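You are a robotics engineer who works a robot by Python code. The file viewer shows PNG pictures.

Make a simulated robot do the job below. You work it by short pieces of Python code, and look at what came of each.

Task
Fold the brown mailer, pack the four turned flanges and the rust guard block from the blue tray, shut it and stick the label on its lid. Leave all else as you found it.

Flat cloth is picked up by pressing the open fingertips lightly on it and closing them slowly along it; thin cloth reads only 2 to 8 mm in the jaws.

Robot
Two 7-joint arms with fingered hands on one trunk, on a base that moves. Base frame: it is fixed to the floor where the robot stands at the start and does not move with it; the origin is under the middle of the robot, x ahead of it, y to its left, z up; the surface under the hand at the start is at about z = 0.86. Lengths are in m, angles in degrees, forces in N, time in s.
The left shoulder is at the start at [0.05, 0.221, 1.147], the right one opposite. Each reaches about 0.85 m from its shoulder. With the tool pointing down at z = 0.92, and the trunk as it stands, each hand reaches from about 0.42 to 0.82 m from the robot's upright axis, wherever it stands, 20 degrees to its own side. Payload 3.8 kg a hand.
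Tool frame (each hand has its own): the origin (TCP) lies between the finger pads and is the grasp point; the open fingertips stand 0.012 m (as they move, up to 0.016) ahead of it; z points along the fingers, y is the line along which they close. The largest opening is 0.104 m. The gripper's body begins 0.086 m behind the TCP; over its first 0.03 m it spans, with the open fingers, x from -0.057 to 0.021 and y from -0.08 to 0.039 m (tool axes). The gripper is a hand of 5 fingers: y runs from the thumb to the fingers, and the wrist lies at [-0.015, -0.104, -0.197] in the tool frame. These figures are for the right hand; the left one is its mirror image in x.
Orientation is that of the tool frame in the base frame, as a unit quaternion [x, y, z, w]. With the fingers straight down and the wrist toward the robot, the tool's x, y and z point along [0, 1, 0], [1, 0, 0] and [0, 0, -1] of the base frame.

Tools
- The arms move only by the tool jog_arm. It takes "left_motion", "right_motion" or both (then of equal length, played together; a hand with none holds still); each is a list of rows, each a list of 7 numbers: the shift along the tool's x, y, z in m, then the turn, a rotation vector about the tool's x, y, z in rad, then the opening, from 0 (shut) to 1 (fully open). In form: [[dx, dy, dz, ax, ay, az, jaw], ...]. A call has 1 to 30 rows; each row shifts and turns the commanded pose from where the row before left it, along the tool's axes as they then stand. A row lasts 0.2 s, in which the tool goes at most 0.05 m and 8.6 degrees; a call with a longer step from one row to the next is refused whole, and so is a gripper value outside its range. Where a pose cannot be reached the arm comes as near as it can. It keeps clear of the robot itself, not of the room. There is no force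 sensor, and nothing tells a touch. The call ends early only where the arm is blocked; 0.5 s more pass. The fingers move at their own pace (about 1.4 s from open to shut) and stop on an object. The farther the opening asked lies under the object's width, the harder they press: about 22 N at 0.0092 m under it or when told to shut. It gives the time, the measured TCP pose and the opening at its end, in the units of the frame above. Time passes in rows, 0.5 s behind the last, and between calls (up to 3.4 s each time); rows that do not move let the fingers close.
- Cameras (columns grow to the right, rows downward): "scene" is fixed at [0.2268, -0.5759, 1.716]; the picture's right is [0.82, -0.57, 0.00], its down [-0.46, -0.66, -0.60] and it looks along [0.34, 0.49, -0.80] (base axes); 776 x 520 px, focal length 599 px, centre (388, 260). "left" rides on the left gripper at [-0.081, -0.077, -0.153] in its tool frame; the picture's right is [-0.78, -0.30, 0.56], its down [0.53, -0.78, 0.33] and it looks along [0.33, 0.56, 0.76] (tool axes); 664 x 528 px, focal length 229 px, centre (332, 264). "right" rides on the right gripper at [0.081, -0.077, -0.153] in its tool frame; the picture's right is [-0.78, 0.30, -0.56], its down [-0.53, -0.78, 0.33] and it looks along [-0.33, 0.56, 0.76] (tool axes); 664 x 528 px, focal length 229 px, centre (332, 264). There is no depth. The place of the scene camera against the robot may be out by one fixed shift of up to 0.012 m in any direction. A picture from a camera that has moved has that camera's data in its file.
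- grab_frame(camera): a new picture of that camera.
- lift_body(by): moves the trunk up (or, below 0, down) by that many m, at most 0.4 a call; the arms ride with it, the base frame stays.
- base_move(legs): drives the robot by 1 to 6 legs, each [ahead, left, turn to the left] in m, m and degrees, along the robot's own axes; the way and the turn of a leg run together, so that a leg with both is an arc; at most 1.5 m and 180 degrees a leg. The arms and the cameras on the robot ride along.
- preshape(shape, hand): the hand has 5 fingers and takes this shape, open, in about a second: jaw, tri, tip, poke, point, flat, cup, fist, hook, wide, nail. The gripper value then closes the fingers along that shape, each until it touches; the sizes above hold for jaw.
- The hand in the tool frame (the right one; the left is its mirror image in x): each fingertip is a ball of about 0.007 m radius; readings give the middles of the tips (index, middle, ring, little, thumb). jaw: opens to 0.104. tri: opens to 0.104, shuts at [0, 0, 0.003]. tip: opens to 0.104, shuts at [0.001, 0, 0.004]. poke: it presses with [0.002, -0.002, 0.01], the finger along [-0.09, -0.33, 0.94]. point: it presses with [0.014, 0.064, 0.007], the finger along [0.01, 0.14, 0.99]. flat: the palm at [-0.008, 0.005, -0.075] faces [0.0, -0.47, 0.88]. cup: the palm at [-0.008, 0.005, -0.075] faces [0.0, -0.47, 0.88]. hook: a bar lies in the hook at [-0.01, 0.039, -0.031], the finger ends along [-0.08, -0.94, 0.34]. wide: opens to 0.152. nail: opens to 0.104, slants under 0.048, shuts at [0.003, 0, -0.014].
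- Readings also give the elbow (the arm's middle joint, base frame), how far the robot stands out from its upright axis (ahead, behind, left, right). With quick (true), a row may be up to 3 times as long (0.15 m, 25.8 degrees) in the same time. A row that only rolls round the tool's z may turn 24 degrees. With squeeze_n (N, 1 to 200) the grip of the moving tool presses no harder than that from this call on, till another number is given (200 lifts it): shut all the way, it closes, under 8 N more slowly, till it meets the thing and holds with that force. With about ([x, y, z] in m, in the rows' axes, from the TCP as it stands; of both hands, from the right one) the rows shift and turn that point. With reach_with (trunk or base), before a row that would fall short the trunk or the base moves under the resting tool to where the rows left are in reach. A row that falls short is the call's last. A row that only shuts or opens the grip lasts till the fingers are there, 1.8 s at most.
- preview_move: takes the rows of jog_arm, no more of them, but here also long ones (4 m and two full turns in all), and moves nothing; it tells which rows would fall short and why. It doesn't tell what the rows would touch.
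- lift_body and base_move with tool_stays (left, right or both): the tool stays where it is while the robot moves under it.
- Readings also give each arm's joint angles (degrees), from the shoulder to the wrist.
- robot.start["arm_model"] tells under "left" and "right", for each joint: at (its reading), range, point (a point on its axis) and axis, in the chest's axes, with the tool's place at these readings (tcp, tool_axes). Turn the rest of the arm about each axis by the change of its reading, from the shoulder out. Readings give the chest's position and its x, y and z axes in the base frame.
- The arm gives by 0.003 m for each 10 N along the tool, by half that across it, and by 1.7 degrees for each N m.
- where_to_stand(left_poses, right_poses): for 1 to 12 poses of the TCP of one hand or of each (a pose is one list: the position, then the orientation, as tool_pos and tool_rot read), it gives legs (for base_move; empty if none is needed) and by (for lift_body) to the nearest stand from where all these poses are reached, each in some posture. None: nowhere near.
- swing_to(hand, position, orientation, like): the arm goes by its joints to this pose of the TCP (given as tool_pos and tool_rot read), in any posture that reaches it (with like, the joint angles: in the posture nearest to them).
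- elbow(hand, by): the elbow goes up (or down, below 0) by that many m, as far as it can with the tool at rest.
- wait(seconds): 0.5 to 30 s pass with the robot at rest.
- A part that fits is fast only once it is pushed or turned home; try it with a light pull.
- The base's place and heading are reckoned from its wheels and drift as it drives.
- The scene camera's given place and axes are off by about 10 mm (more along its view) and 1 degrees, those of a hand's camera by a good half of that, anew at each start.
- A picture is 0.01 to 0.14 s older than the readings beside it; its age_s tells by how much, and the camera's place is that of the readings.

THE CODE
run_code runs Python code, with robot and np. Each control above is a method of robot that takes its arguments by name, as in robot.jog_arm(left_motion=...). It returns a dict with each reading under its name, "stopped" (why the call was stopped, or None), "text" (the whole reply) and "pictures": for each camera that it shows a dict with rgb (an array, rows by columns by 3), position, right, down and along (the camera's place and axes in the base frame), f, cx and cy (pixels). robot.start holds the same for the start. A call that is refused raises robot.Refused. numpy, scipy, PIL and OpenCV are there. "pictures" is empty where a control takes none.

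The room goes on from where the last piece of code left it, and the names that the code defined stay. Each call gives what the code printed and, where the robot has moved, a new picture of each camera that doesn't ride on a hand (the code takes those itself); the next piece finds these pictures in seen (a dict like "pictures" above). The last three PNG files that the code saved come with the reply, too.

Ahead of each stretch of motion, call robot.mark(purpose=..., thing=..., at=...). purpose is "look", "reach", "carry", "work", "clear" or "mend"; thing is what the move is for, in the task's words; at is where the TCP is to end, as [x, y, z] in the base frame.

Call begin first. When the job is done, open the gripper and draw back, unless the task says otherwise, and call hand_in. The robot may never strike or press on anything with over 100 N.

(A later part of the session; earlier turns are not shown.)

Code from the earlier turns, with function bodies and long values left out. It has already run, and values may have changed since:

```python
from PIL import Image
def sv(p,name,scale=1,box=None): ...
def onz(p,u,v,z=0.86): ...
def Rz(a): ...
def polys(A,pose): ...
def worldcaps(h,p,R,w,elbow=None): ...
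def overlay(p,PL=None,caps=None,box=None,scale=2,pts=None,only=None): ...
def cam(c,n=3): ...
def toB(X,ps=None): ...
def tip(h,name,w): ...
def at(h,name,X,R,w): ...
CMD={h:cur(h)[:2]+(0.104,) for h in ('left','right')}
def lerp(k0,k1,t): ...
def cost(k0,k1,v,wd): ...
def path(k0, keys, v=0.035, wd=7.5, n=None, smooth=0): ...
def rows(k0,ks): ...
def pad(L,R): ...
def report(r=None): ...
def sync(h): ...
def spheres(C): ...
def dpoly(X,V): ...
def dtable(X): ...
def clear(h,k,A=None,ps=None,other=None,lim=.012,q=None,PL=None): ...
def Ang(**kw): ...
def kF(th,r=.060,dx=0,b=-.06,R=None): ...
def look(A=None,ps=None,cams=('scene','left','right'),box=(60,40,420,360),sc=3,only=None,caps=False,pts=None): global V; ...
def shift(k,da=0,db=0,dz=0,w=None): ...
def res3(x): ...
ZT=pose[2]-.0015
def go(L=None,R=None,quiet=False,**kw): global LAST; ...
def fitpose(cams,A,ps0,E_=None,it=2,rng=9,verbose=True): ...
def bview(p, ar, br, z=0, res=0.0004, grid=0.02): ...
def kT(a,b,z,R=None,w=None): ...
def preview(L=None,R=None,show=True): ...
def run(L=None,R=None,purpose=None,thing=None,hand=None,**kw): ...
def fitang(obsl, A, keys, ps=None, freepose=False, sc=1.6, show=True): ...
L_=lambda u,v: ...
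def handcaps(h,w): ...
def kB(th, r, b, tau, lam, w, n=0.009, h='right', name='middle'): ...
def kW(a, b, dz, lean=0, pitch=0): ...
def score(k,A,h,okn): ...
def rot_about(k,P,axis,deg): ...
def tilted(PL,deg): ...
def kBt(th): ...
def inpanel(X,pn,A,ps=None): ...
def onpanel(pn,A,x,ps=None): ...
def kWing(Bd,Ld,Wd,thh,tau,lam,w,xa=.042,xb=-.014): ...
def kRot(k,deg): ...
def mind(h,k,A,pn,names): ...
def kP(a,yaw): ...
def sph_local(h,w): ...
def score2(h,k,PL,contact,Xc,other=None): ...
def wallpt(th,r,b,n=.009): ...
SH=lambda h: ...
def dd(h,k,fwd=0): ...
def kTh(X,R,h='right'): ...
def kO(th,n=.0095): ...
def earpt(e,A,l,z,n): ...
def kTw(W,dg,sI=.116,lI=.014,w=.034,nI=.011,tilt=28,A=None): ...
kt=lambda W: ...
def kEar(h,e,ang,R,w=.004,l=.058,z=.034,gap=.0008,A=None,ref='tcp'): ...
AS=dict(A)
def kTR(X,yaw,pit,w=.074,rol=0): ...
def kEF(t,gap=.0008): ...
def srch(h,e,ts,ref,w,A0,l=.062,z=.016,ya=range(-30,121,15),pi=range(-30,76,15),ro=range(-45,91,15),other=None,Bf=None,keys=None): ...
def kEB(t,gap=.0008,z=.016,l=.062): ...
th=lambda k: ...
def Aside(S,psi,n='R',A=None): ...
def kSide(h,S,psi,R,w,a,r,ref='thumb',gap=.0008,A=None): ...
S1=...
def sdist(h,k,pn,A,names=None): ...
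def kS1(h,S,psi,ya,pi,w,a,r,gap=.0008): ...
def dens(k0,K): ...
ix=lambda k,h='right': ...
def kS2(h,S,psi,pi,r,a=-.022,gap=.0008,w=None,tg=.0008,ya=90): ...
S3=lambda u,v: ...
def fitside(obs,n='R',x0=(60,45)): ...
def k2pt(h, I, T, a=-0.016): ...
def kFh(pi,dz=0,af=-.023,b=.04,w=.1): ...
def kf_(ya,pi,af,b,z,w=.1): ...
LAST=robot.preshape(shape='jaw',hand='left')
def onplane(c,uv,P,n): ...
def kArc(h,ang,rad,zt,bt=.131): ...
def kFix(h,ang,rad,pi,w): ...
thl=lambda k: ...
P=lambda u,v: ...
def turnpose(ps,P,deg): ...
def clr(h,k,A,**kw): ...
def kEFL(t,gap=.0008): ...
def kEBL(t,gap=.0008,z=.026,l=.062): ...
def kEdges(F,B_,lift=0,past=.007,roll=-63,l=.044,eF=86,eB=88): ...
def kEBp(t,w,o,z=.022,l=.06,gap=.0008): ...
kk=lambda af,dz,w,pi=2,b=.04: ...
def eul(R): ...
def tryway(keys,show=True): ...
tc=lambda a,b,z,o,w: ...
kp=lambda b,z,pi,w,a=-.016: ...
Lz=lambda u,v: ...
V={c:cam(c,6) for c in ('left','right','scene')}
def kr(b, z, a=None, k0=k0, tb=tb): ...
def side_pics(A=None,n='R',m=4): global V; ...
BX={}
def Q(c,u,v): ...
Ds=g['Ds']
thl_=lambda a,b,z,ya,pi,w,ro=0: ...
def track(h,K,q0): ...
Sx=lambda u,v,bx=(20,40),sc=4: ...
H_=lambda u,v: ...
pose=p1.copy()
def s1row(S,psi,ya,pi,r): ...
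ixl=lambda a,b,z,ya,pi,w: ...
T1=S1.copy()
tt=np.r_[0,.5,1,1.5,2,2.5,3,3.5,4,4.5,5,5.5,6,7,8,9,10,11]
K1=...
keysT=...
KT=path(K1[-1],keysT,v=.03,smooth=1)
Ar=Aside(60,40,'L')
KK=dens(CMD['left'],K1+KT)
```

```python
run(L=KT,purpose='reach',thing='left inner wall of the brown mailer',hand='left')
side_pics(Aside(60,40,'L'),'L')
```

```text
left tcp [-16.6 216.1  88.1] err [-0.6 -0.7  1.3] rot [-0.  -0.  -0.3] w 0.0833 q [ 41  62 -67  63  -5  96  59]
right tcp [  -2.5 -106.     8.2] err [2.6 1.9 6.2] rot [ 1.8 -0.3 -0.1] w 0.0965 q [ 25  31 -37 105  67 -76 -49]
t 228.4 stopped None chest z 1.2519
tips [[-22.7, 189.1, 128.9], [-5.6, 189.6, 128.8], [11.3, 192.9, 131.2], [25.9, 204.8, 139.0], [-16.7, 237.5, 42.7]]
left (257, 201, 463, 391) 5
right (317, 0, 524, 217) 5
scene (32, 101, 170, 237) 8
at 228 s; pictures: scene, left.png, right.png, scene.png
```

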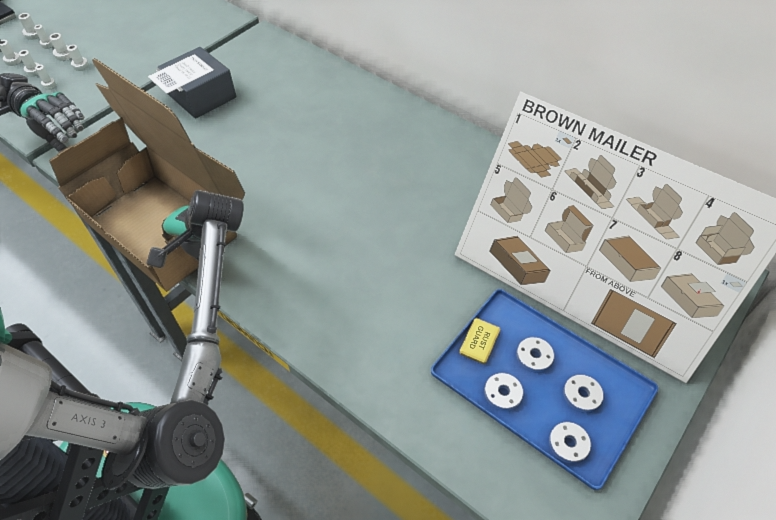

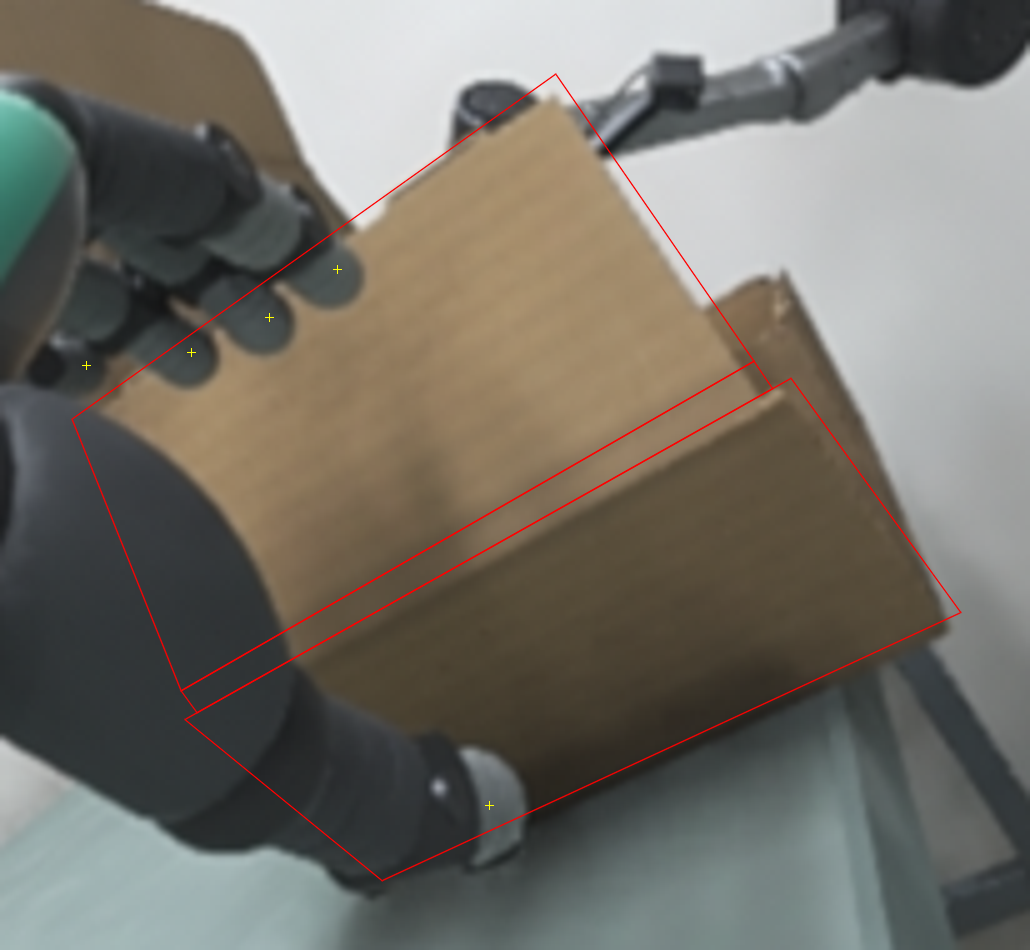

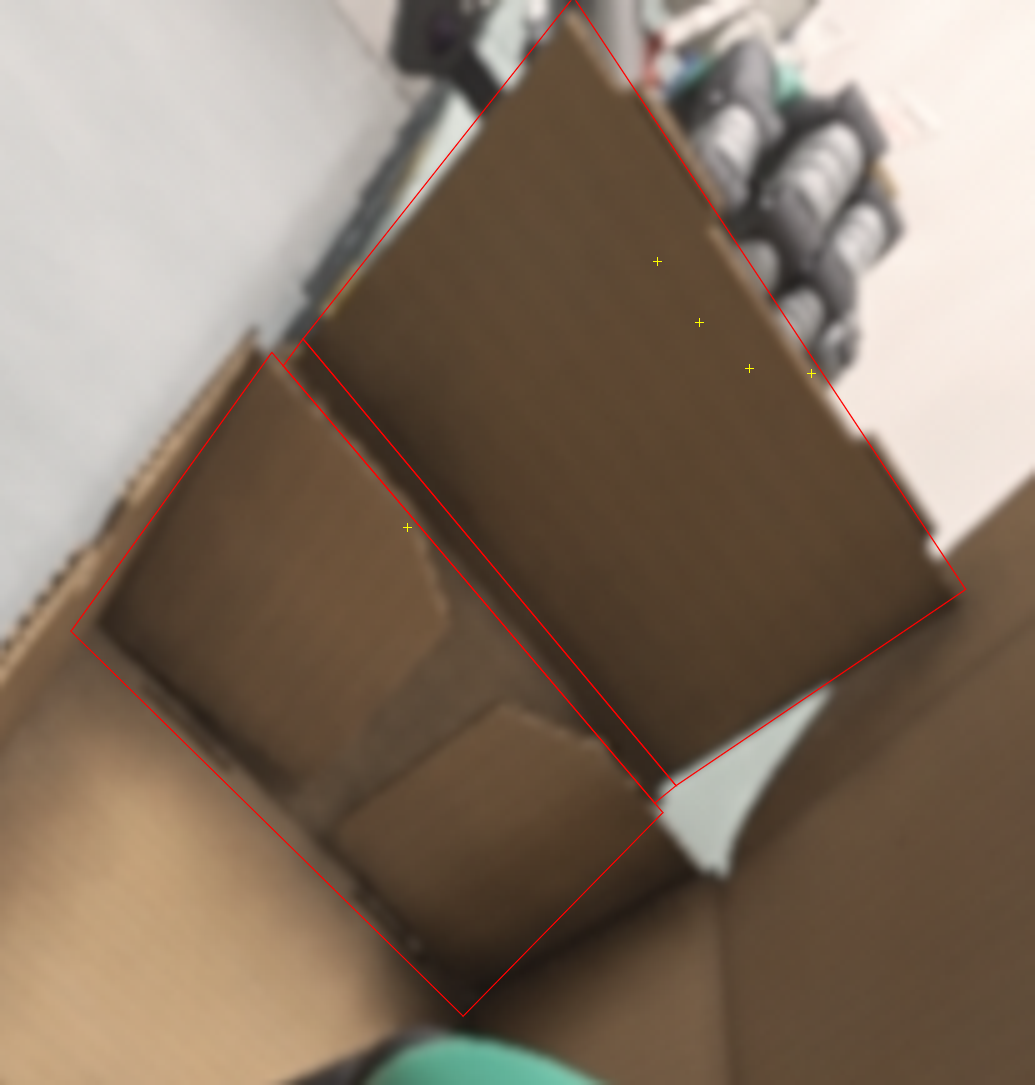

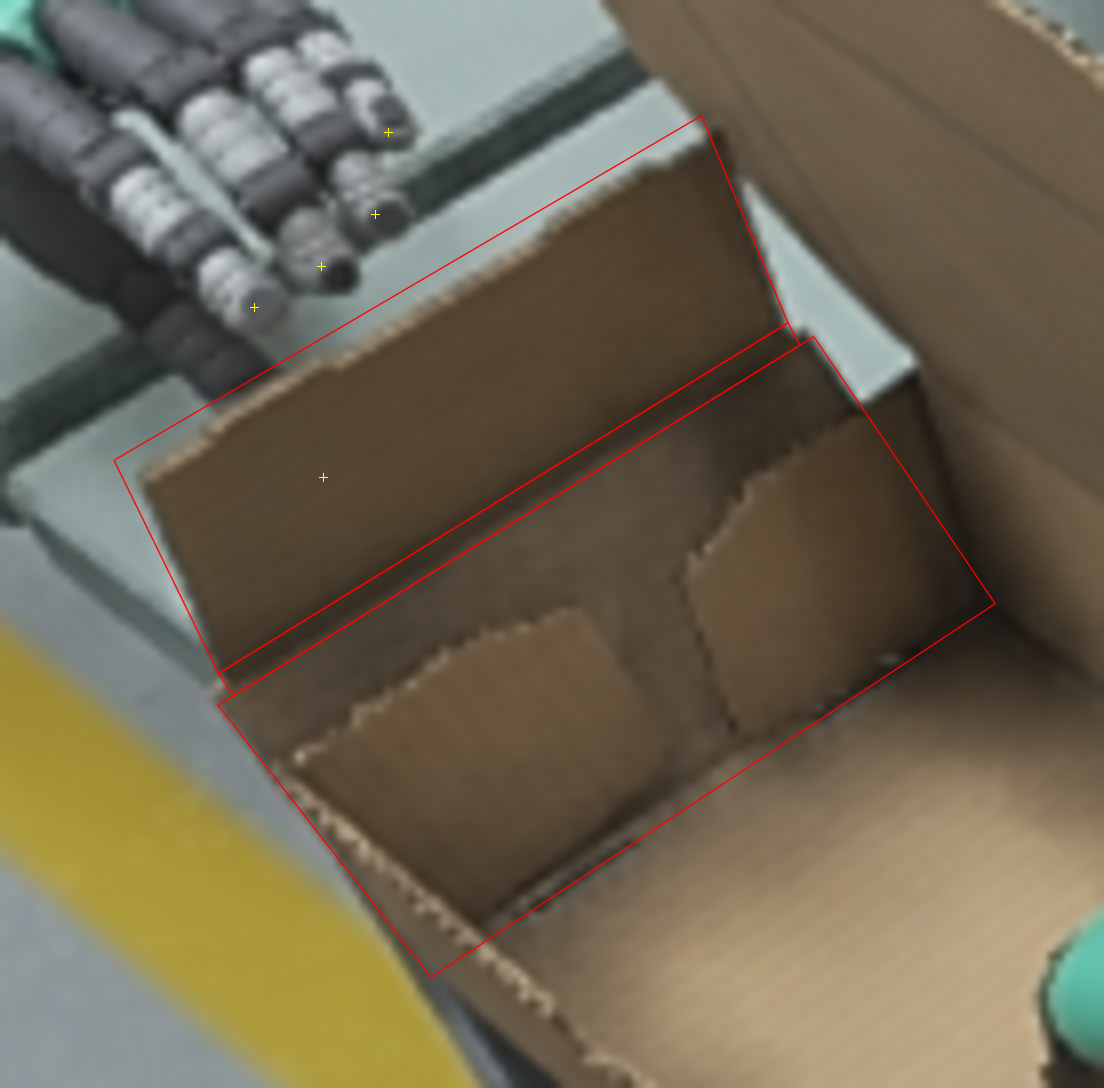

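```python
s_,l_,r_=V['scene'],V['left'],V['right']
ob=[(s_,'iFL',Q('scene',143,476)),(s_,'iBL',Q('scene',714,133)),(s_,'sFL',Q('scene',217,690)),(s_,'sBL',Q('scene',806,332)),(s_,'fTopL',Q('scene',277,765)),(s_,'bTopL',Q('scene',917,365)),
(l_,'iFL',Q('left',555,95)),(l_,'sFL',Q('left',782,390)),(l_,('SL',-Ds,0),Q('left',948,630)),(l_,'fTopL',Q('left',783,270)),
(r_,'iFL',Q('right',568,12)),(r_,'iBL',Q('right',958,595)),(r_,'sBL',Q('right',655,805)),(r_,'fTopL',Q('right',255,330)),(r_,'bTopL',Q('right',712,875))]
A1,p1=fitang(ob,Aside(60,40,'L'),['F','B','SL','IL'],freepose=True); print(p1-pose,(p1[:3]-pose[:3])@Rz(pose[3]))
PL=polys(A1,p1)
sv(overlay(V['scene'],PL,None,(20,90,260,310),5),'scene.png'); sv(overlay(V['left'],PL,None,(250,190,480,400),5),'left.png'); sv(overlay(V['right'],PL,None,(210,0,540,390),3),'right.png')
```

```text
{'F': 86.0, 'B': 86.5, 'SL': 59.5, 'IL': 27.3} [1.2 6.  0.3] res [-1.2 -0.9  0.3 -1.3 -0.7 -0.  -0.3 -1.3  0.   0.5 -0.1 -0.6  0.3 -1.2  0.3 -0.4  1.4 -1.2  0.8  9.7 -0.1  1.9  0.2  2.3  1.9  0.2 -0.8  3.6 -0.5  0.2]
[0.0012 0.006  0.     0.3246] [0.0027 0.0056 0.    ]
at 228 s; pictures: scene.png, left.png, right.png
```

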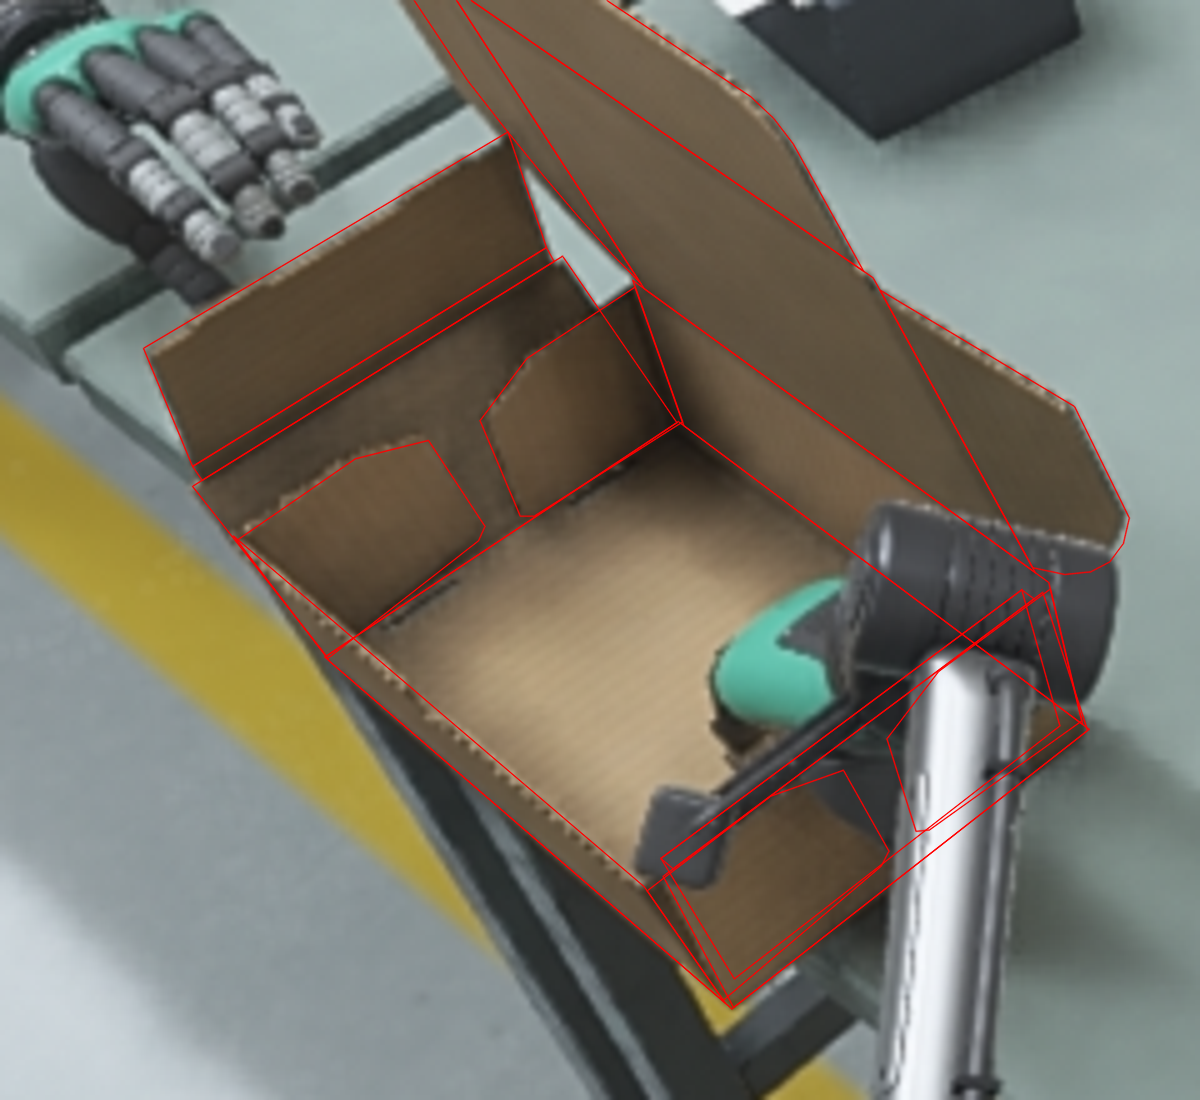

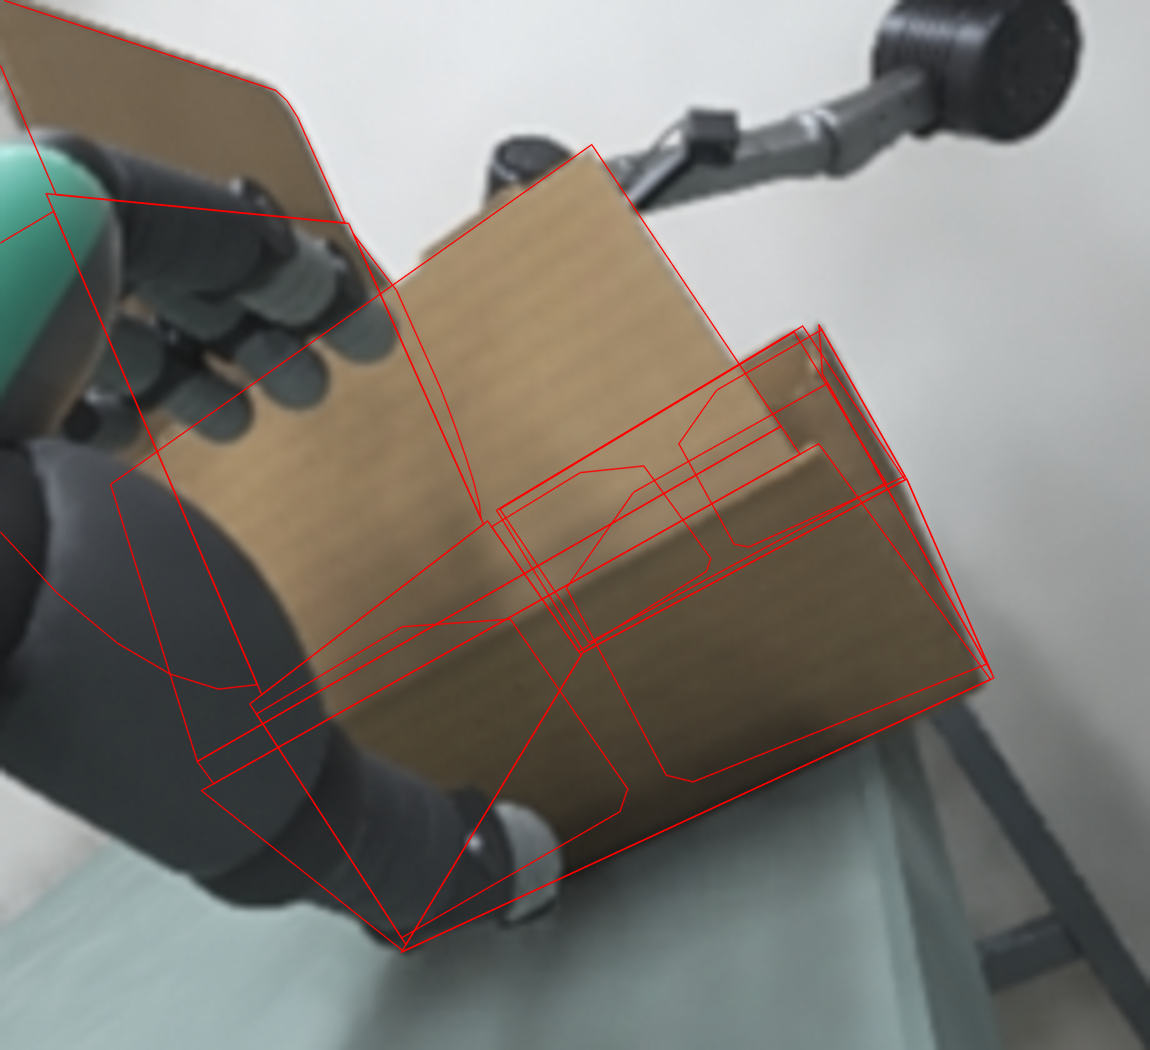

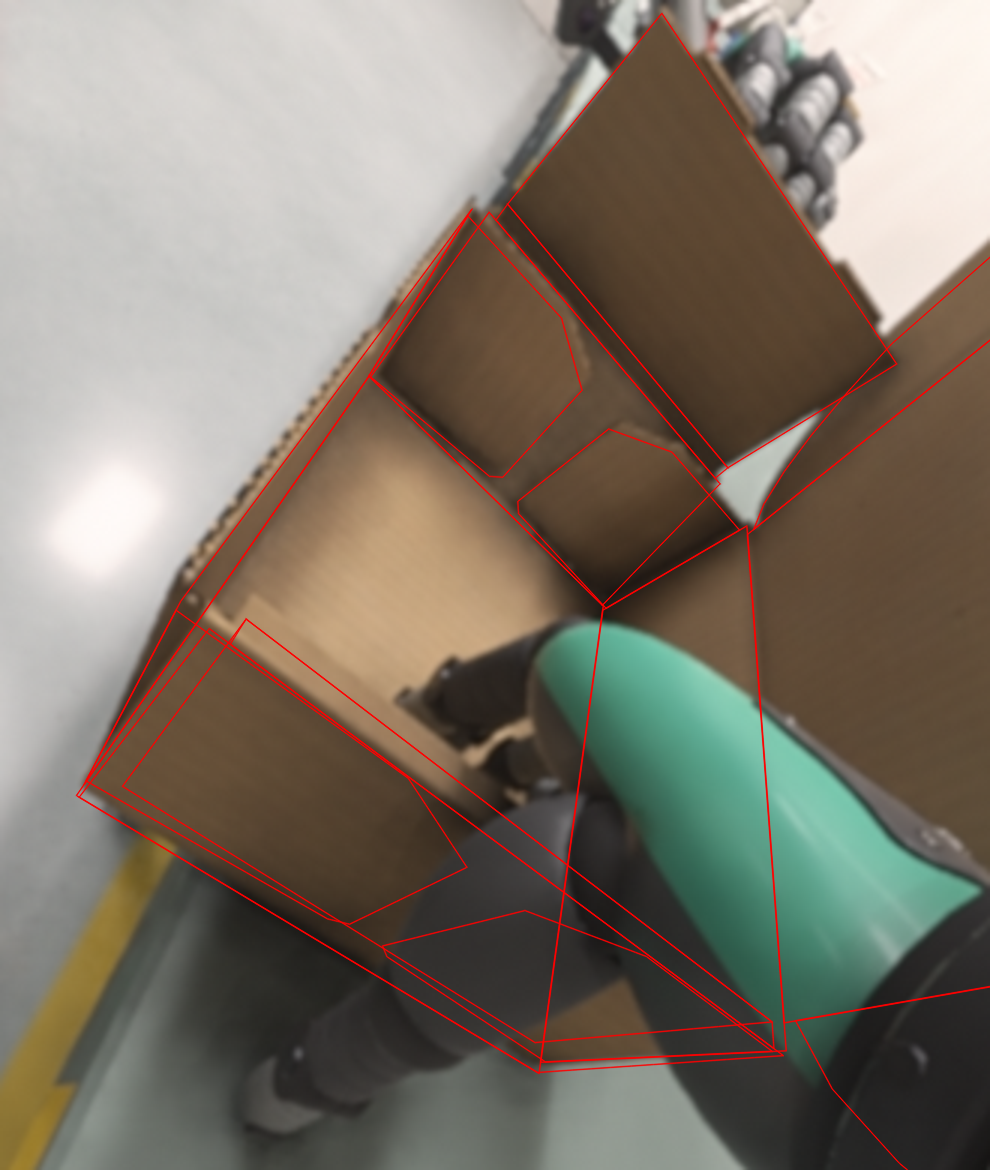

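```python
pose=pose+0.65*(p1-pose); AS.update(F=86,B=86.3,EFL=88,EBL=92)
K2=[k2pt('left',(b/1000,z/1000),(bt/1000,zt/1000),-.012) for b,z,bt,zt in [(172,123,219,38),(156,119,203,34),(137,121,184,36),(117,119.5,164,34.5),(97,114,146,30),(79,106,133,28)]]
def kA(ang,rad,zt=.028,bt=.131,h='left'):
    s=1 if h=='left' else -1; t=np.radians(ang); return k2pt(h,(s*(.119-rad*np.sin(t)),.079+rad*np.cos(t)),(s*bt,zt),-.012)
arc=[(68,.0485),(80,.049),(92,.0495),(104,.050),(116,.051),(127,.052),(138,.053),(148,.054),(157,.055),(165,.055),(172,.055)]
K3=[kA(a,r) for a,r in arc]
q=np.array(LAST['left_joint angles'],float)
for k,(S,psi) in zip(K2+K3,[(60,47),(60,47),(67,51),(75,55),(83,60),(91,65)]+[(91,min(179,a+8)) for a,r in arc]):
    print((toB(k[0])*1000).round(),k[2],np.round(eul(k[1]),0),clr('left',k,Aside(S,psi,'L'),other=CMD['right'],q=q,lim=.005))
preview(L=dens(CMD['left'],K2+K3))
```

```text
[-12. 198.  82.] 0.0831 [-90.  62.  -0.] q[40, 60, -66, 63, -5, 95, 59] 
[-12. 182.  78.] 0.0831 [-90.  62.  -0.] q[39, 59, -66, 65, -5, 93, 58] IL:middle3,1
[-12. 163.  80.] 0.0831 [-90.  62.  -0.] q[38, 60, -65, 69, -5, 89, 59] IL:middle3,0
[-12. 143.  78.] 0.0831 [-90.  62.  -0.] q[38, 59, -65, 72, -6, 86, 58] IL:middle3,0
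[-12. 124.  73.] 0.0832 [-90.  61.   0.] q[37, 58, -65, 74, -7, 82, 59] IL:index3,-1
[-12. 108.  69.] 0.0809 [-90.  56.  -0.] q[38, 60, -65, 79, -11, 76, 60] EFL:thumb3,4 SL:thumb3,3 IL:index3,-1
[-12. 105.  64.] 0.0756 [-90.  51.  -0.] q[39, 61, -66, 82, -14, 72, 62] EFL:thumb3,2 SL:thumb3,1 IL:index3,-1
[-12. 103.  60.] 0.0707 [-90.  46.  -0.] q[41, 63, -66, 86, -19, 68, 66] EFL:thumb3,2 SL:thumb3,1 IL:middle3,-1
[-12. 102.  55.] 0.0648 [-90.  40.  -0.] q[43, 64, -67, 89, -24, 63, 70] EFL:thumb3,2 SL:thumb3,1 IL:index3,-1
[-12. 102.  50.] 0.0579 [-90.  34.  -0.] q[45, 65, -68, 92, -31, 60, 75] EFL:thumb3,2 SL:thumb3,1 IL:middle3,-1
[-12. 103.  45.] 0.0505 [-90.  28.  -0.] q[47, 66, -70, 96, -38, 57, 82] EFL:thumb3,2 SL:thumb3,1 IL:index3,-1
[-12. 105.  40.] 0.043 [-90.  22.   0.] q[50, 67, -71, 98, -45, 55, 89] EFL:thumb3,2 SL:thumb3,1 IL:middle3,-1
[-12. 108.  36.] 0.0349 [-90.  16.  -0.] q[53, 67, -73, 101, -54, 54, 96] EFL:thumb3,2 SL:thumb3,1 IL:index3,-1
[-12. 111.  33.] 0.0269 [-90.   9.   0.] q[55, 66, -75, 103, -62, 54, 104] EFL:thumb3,2 SL:thumb3,1 IL:index3,-1
[-12. 114.  31.] 0.0195 [-90.   3.   0.] q[58, 66, -76, 105, -71, 55, 112] EFL:thumb1,1 SL:thumb1,1 RL:thumb0,4 IL:index3,-1
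[-12. 118.  30.] 0.0123 [-90.  -1.   0.] q[59, 65, -77, 106, -76, 57, 118] EFL:thumb1,0 SL:thumb1,0 RL:thumb0,3 IL:middle3,-2
[-12. 121.  29.] 0.006 [-90.  -6.   0.] q[61, 64, -78, 107, -82, 59, 123] EFL:thumb1,0 EBL:ring3,-1 SL:thumb1,-1 RL:thumb0,1 IL:middle3,-3
preview(17 rows): every row is in reach
at 228 s; pictures: scene
```

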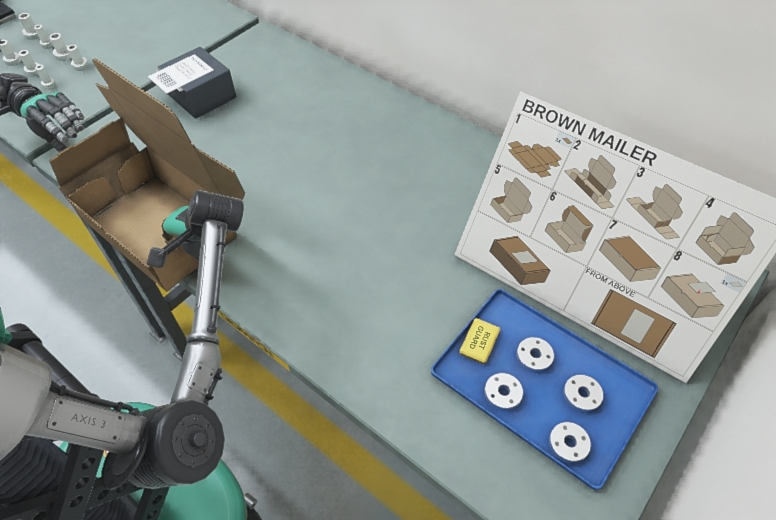

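```python
run(L=dens(CMD['left'],K2+K3[:5]),purpose='work',thing='left inner wall of the brown mailer',hand='left')
side_pics(Aside(90,125,'L'),'L')
```

```text
left tcp [-11.2 100.8  45.7] err [ 0.8 -2.6  0.9] rot [ 0.2 -0.2  0. ] w 0.0534 q [ 53  67 -77  96 -35  56  80]
right tcp [  -7.  -110.2   10.6] err [0.2 1.2 8.6] rot [ 2.3 -0.4  0.2] w 0.0938 q [ 25  31 -37 105  67 -76 -49]
t 231.2 stopped None chest z 1.2513
tips [[-17.1, 66.8, 58.3], [-0.2, 66.7, 59.5], [16.8, 70.6, 61.1], [30.8, 76.1, 72.1], [-11.8, 127.1, 28.4]]
left (212, 223, 456, 400) 4
right (319, 58, 472, 228) 7
scene (54, 132, 181, 237) 8
at 232 s; pictures: scene, left.png, right.png, scene.png
```

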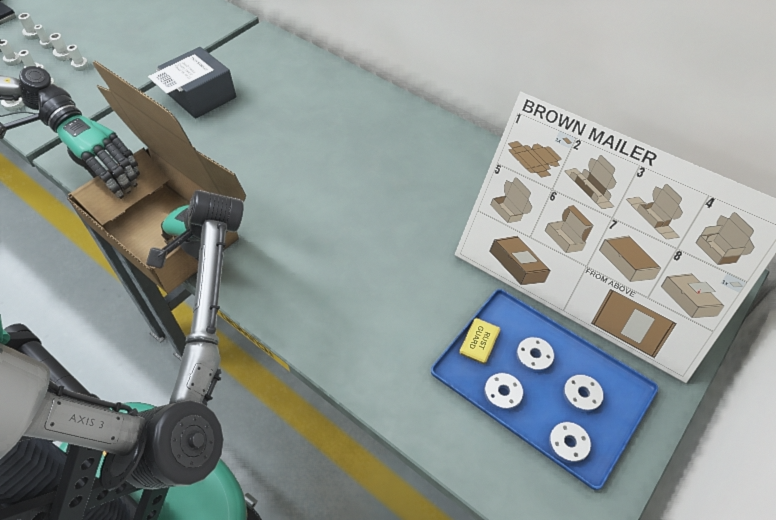

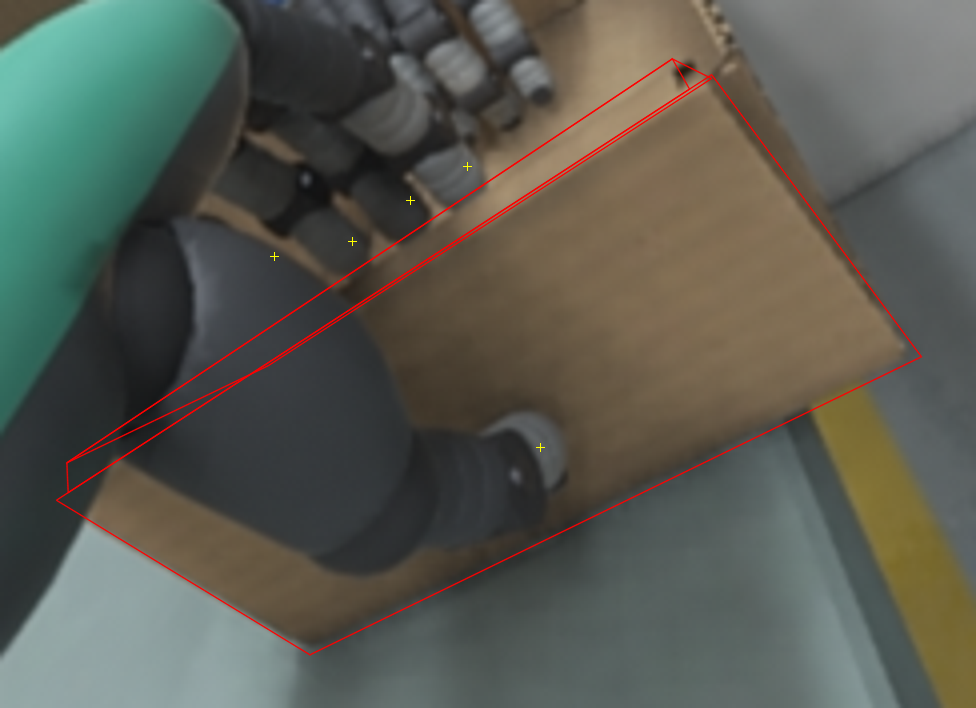

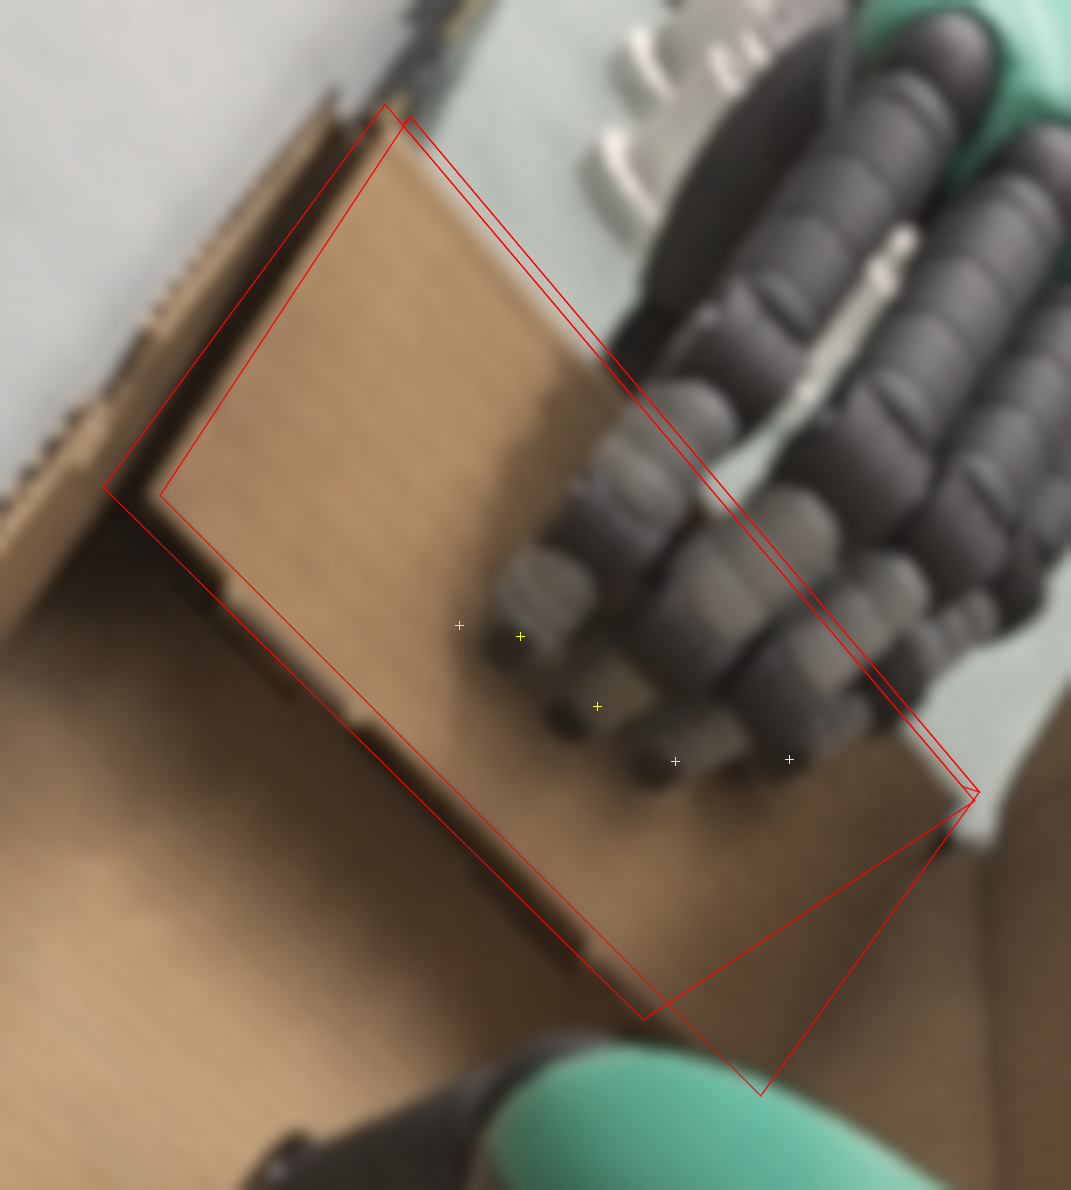

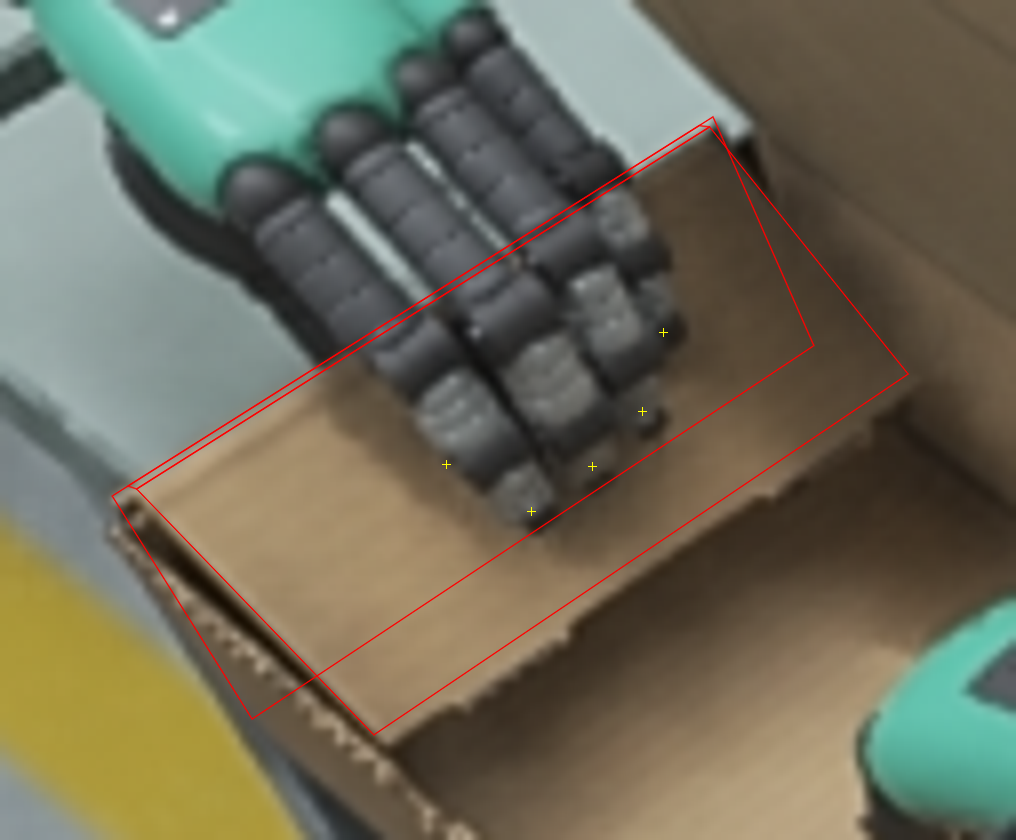

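```python
pose[:3]+=Rz(pose[3])@np.array([0,-.0015,0])
K3=[kA(a,r) for a,r in arc]
run(L=K3[5:9],purpose='work',thing='left inner wall of the brown mailer',hand='left',squeeze_n=18)
side_pics(Aside(90,162,'L'),'L')
```

```text
left tcp [-11.9 110.4  32.6] err [ 0.1 -4.   1.7] rot [ 0.2 -0.1 -0.1] w 0.0341 q [ 66  66 -86 105 -67  52 111]
right tcp [  -6.8 -109.9   10.9] err [0.4 0.  8.9] rot [ 2.1 -0.4  0.2] w 0.0941 q [ 25  31 -37 105  67 -76 -50]
t 232.9 stopped None chest z 1.2513
tips [[-17.9, 86.0, 30.5], [-1.2, 86.2, 30.4], [14.6, 80.1, 34.1], [31.6, 88.3, 45.5], [-12.7, 129.6, 29.5]]
left (201, 221, 436, 372) 5
right (320, 58, 473, 223) 7
scene (54, 132, 175, 238) 8
at 234 s; pictures: scene, left.png, right.png, scene.png
```

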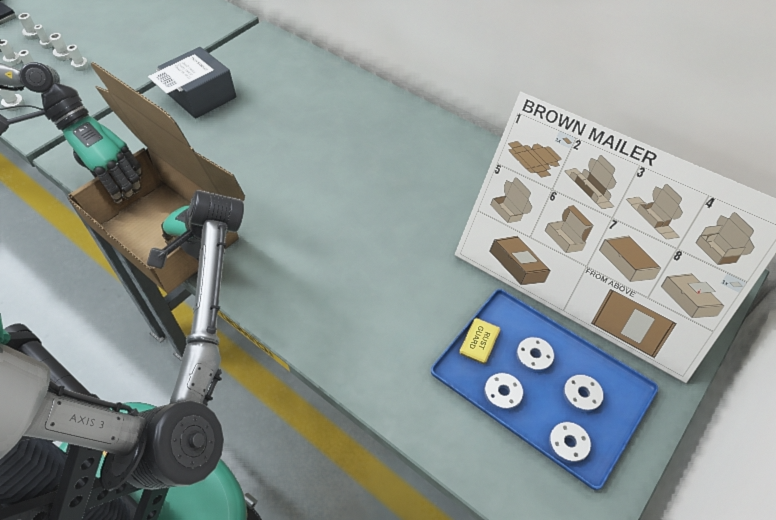

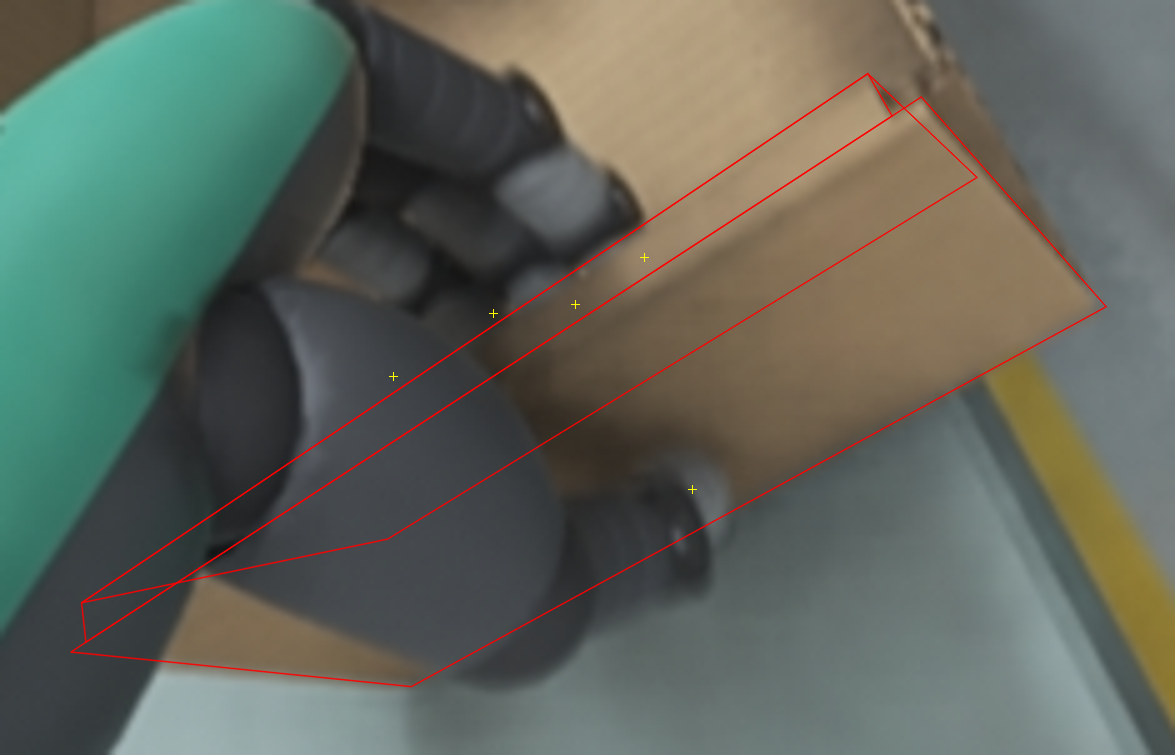

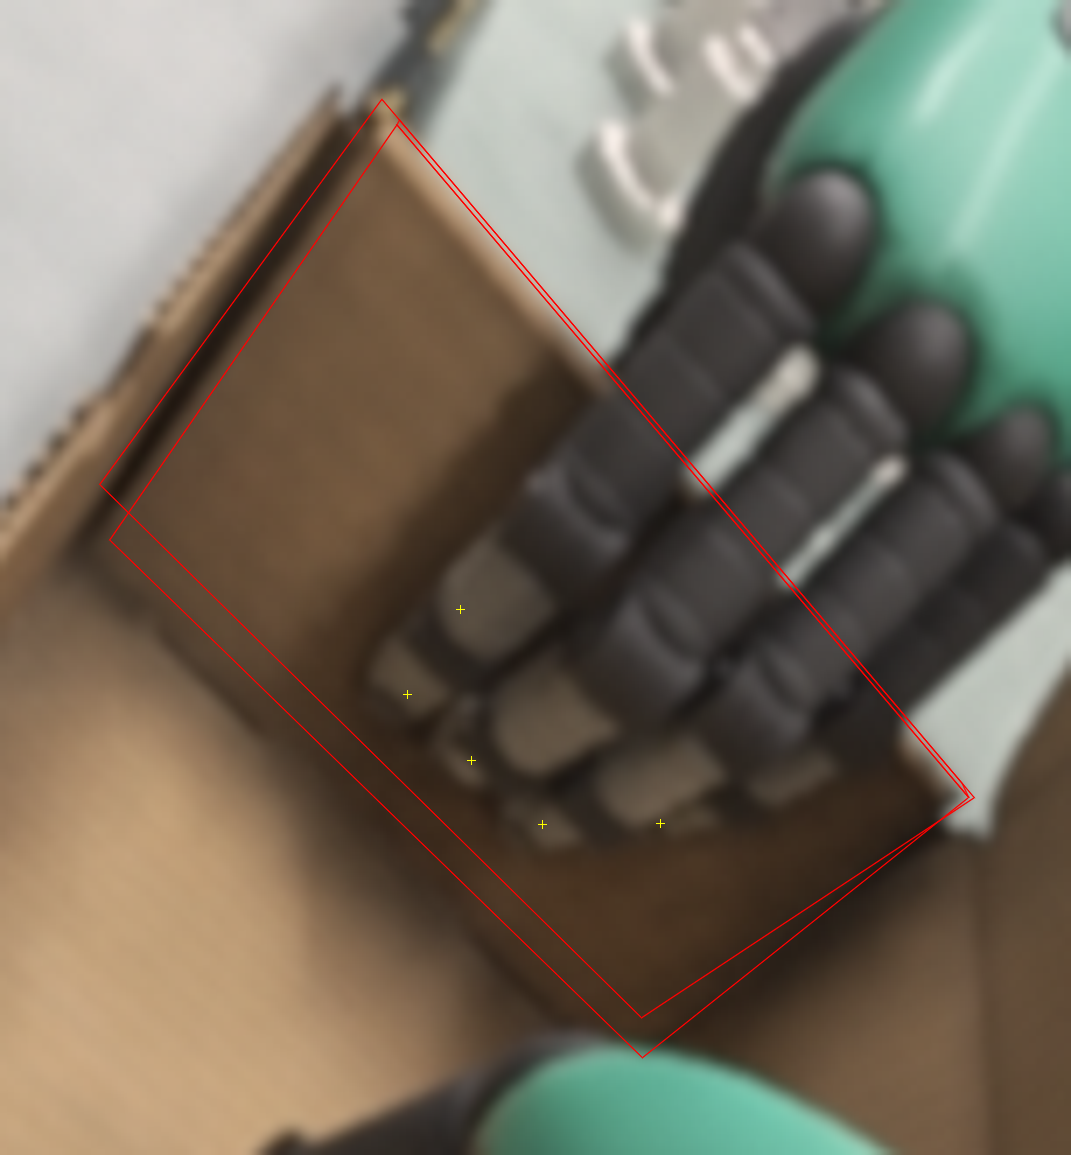

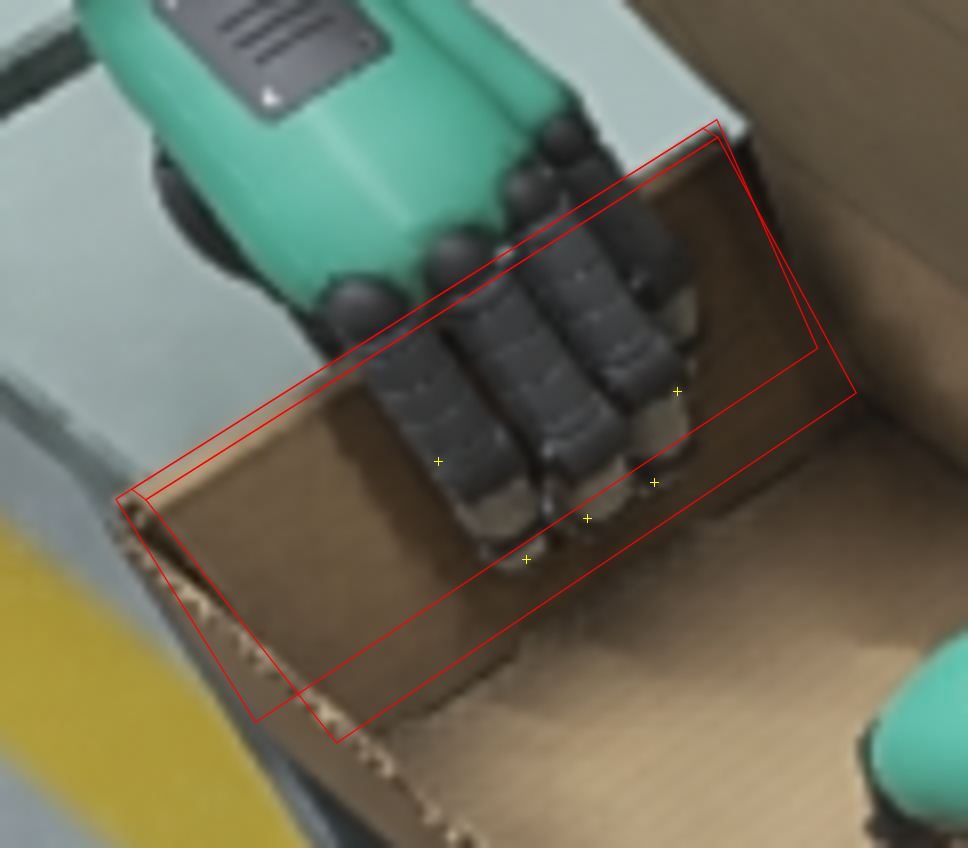

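```python
V={c:cam(c,10) for c in ('left','right','scene')}
def enh(c,box,sc,name,gam=.6):
    im=np.array(Image.fromarray(V[c]['rgb']).crop(box).resize(((box[2]-box[0])*sc,(box[3]-box[1])*sc),Image.BICUBIC)).astype(float)
    lo,hi=np.percentile(im,.5),np.percentile(im,97); im=np.clip((im-lo)/(hi-lo),0,1)**gam*255; Image.fromarray(im.astype(np.uint8)).save(name); BX[c]=(box,sc)
enh('right',(315,58,473,228),7,'right.png'); enh('scene',(54,132,184,242),9,'scene.png'); enh('left',(320,205,440,300),9,'left.png',1)
print(LAST['left_fingertips'])
```

```text
[[-0.0059, 0.0242, 0.0034], [0.0108, 0.024, 0.0035], [0.0266, 0.0303, 0.0001], [0.0436, 0.0226, -0.0117], [-0.0008, -0.0194, 0.0021]]
at 234 s; pictures: right.png, scene.png, left.png
```

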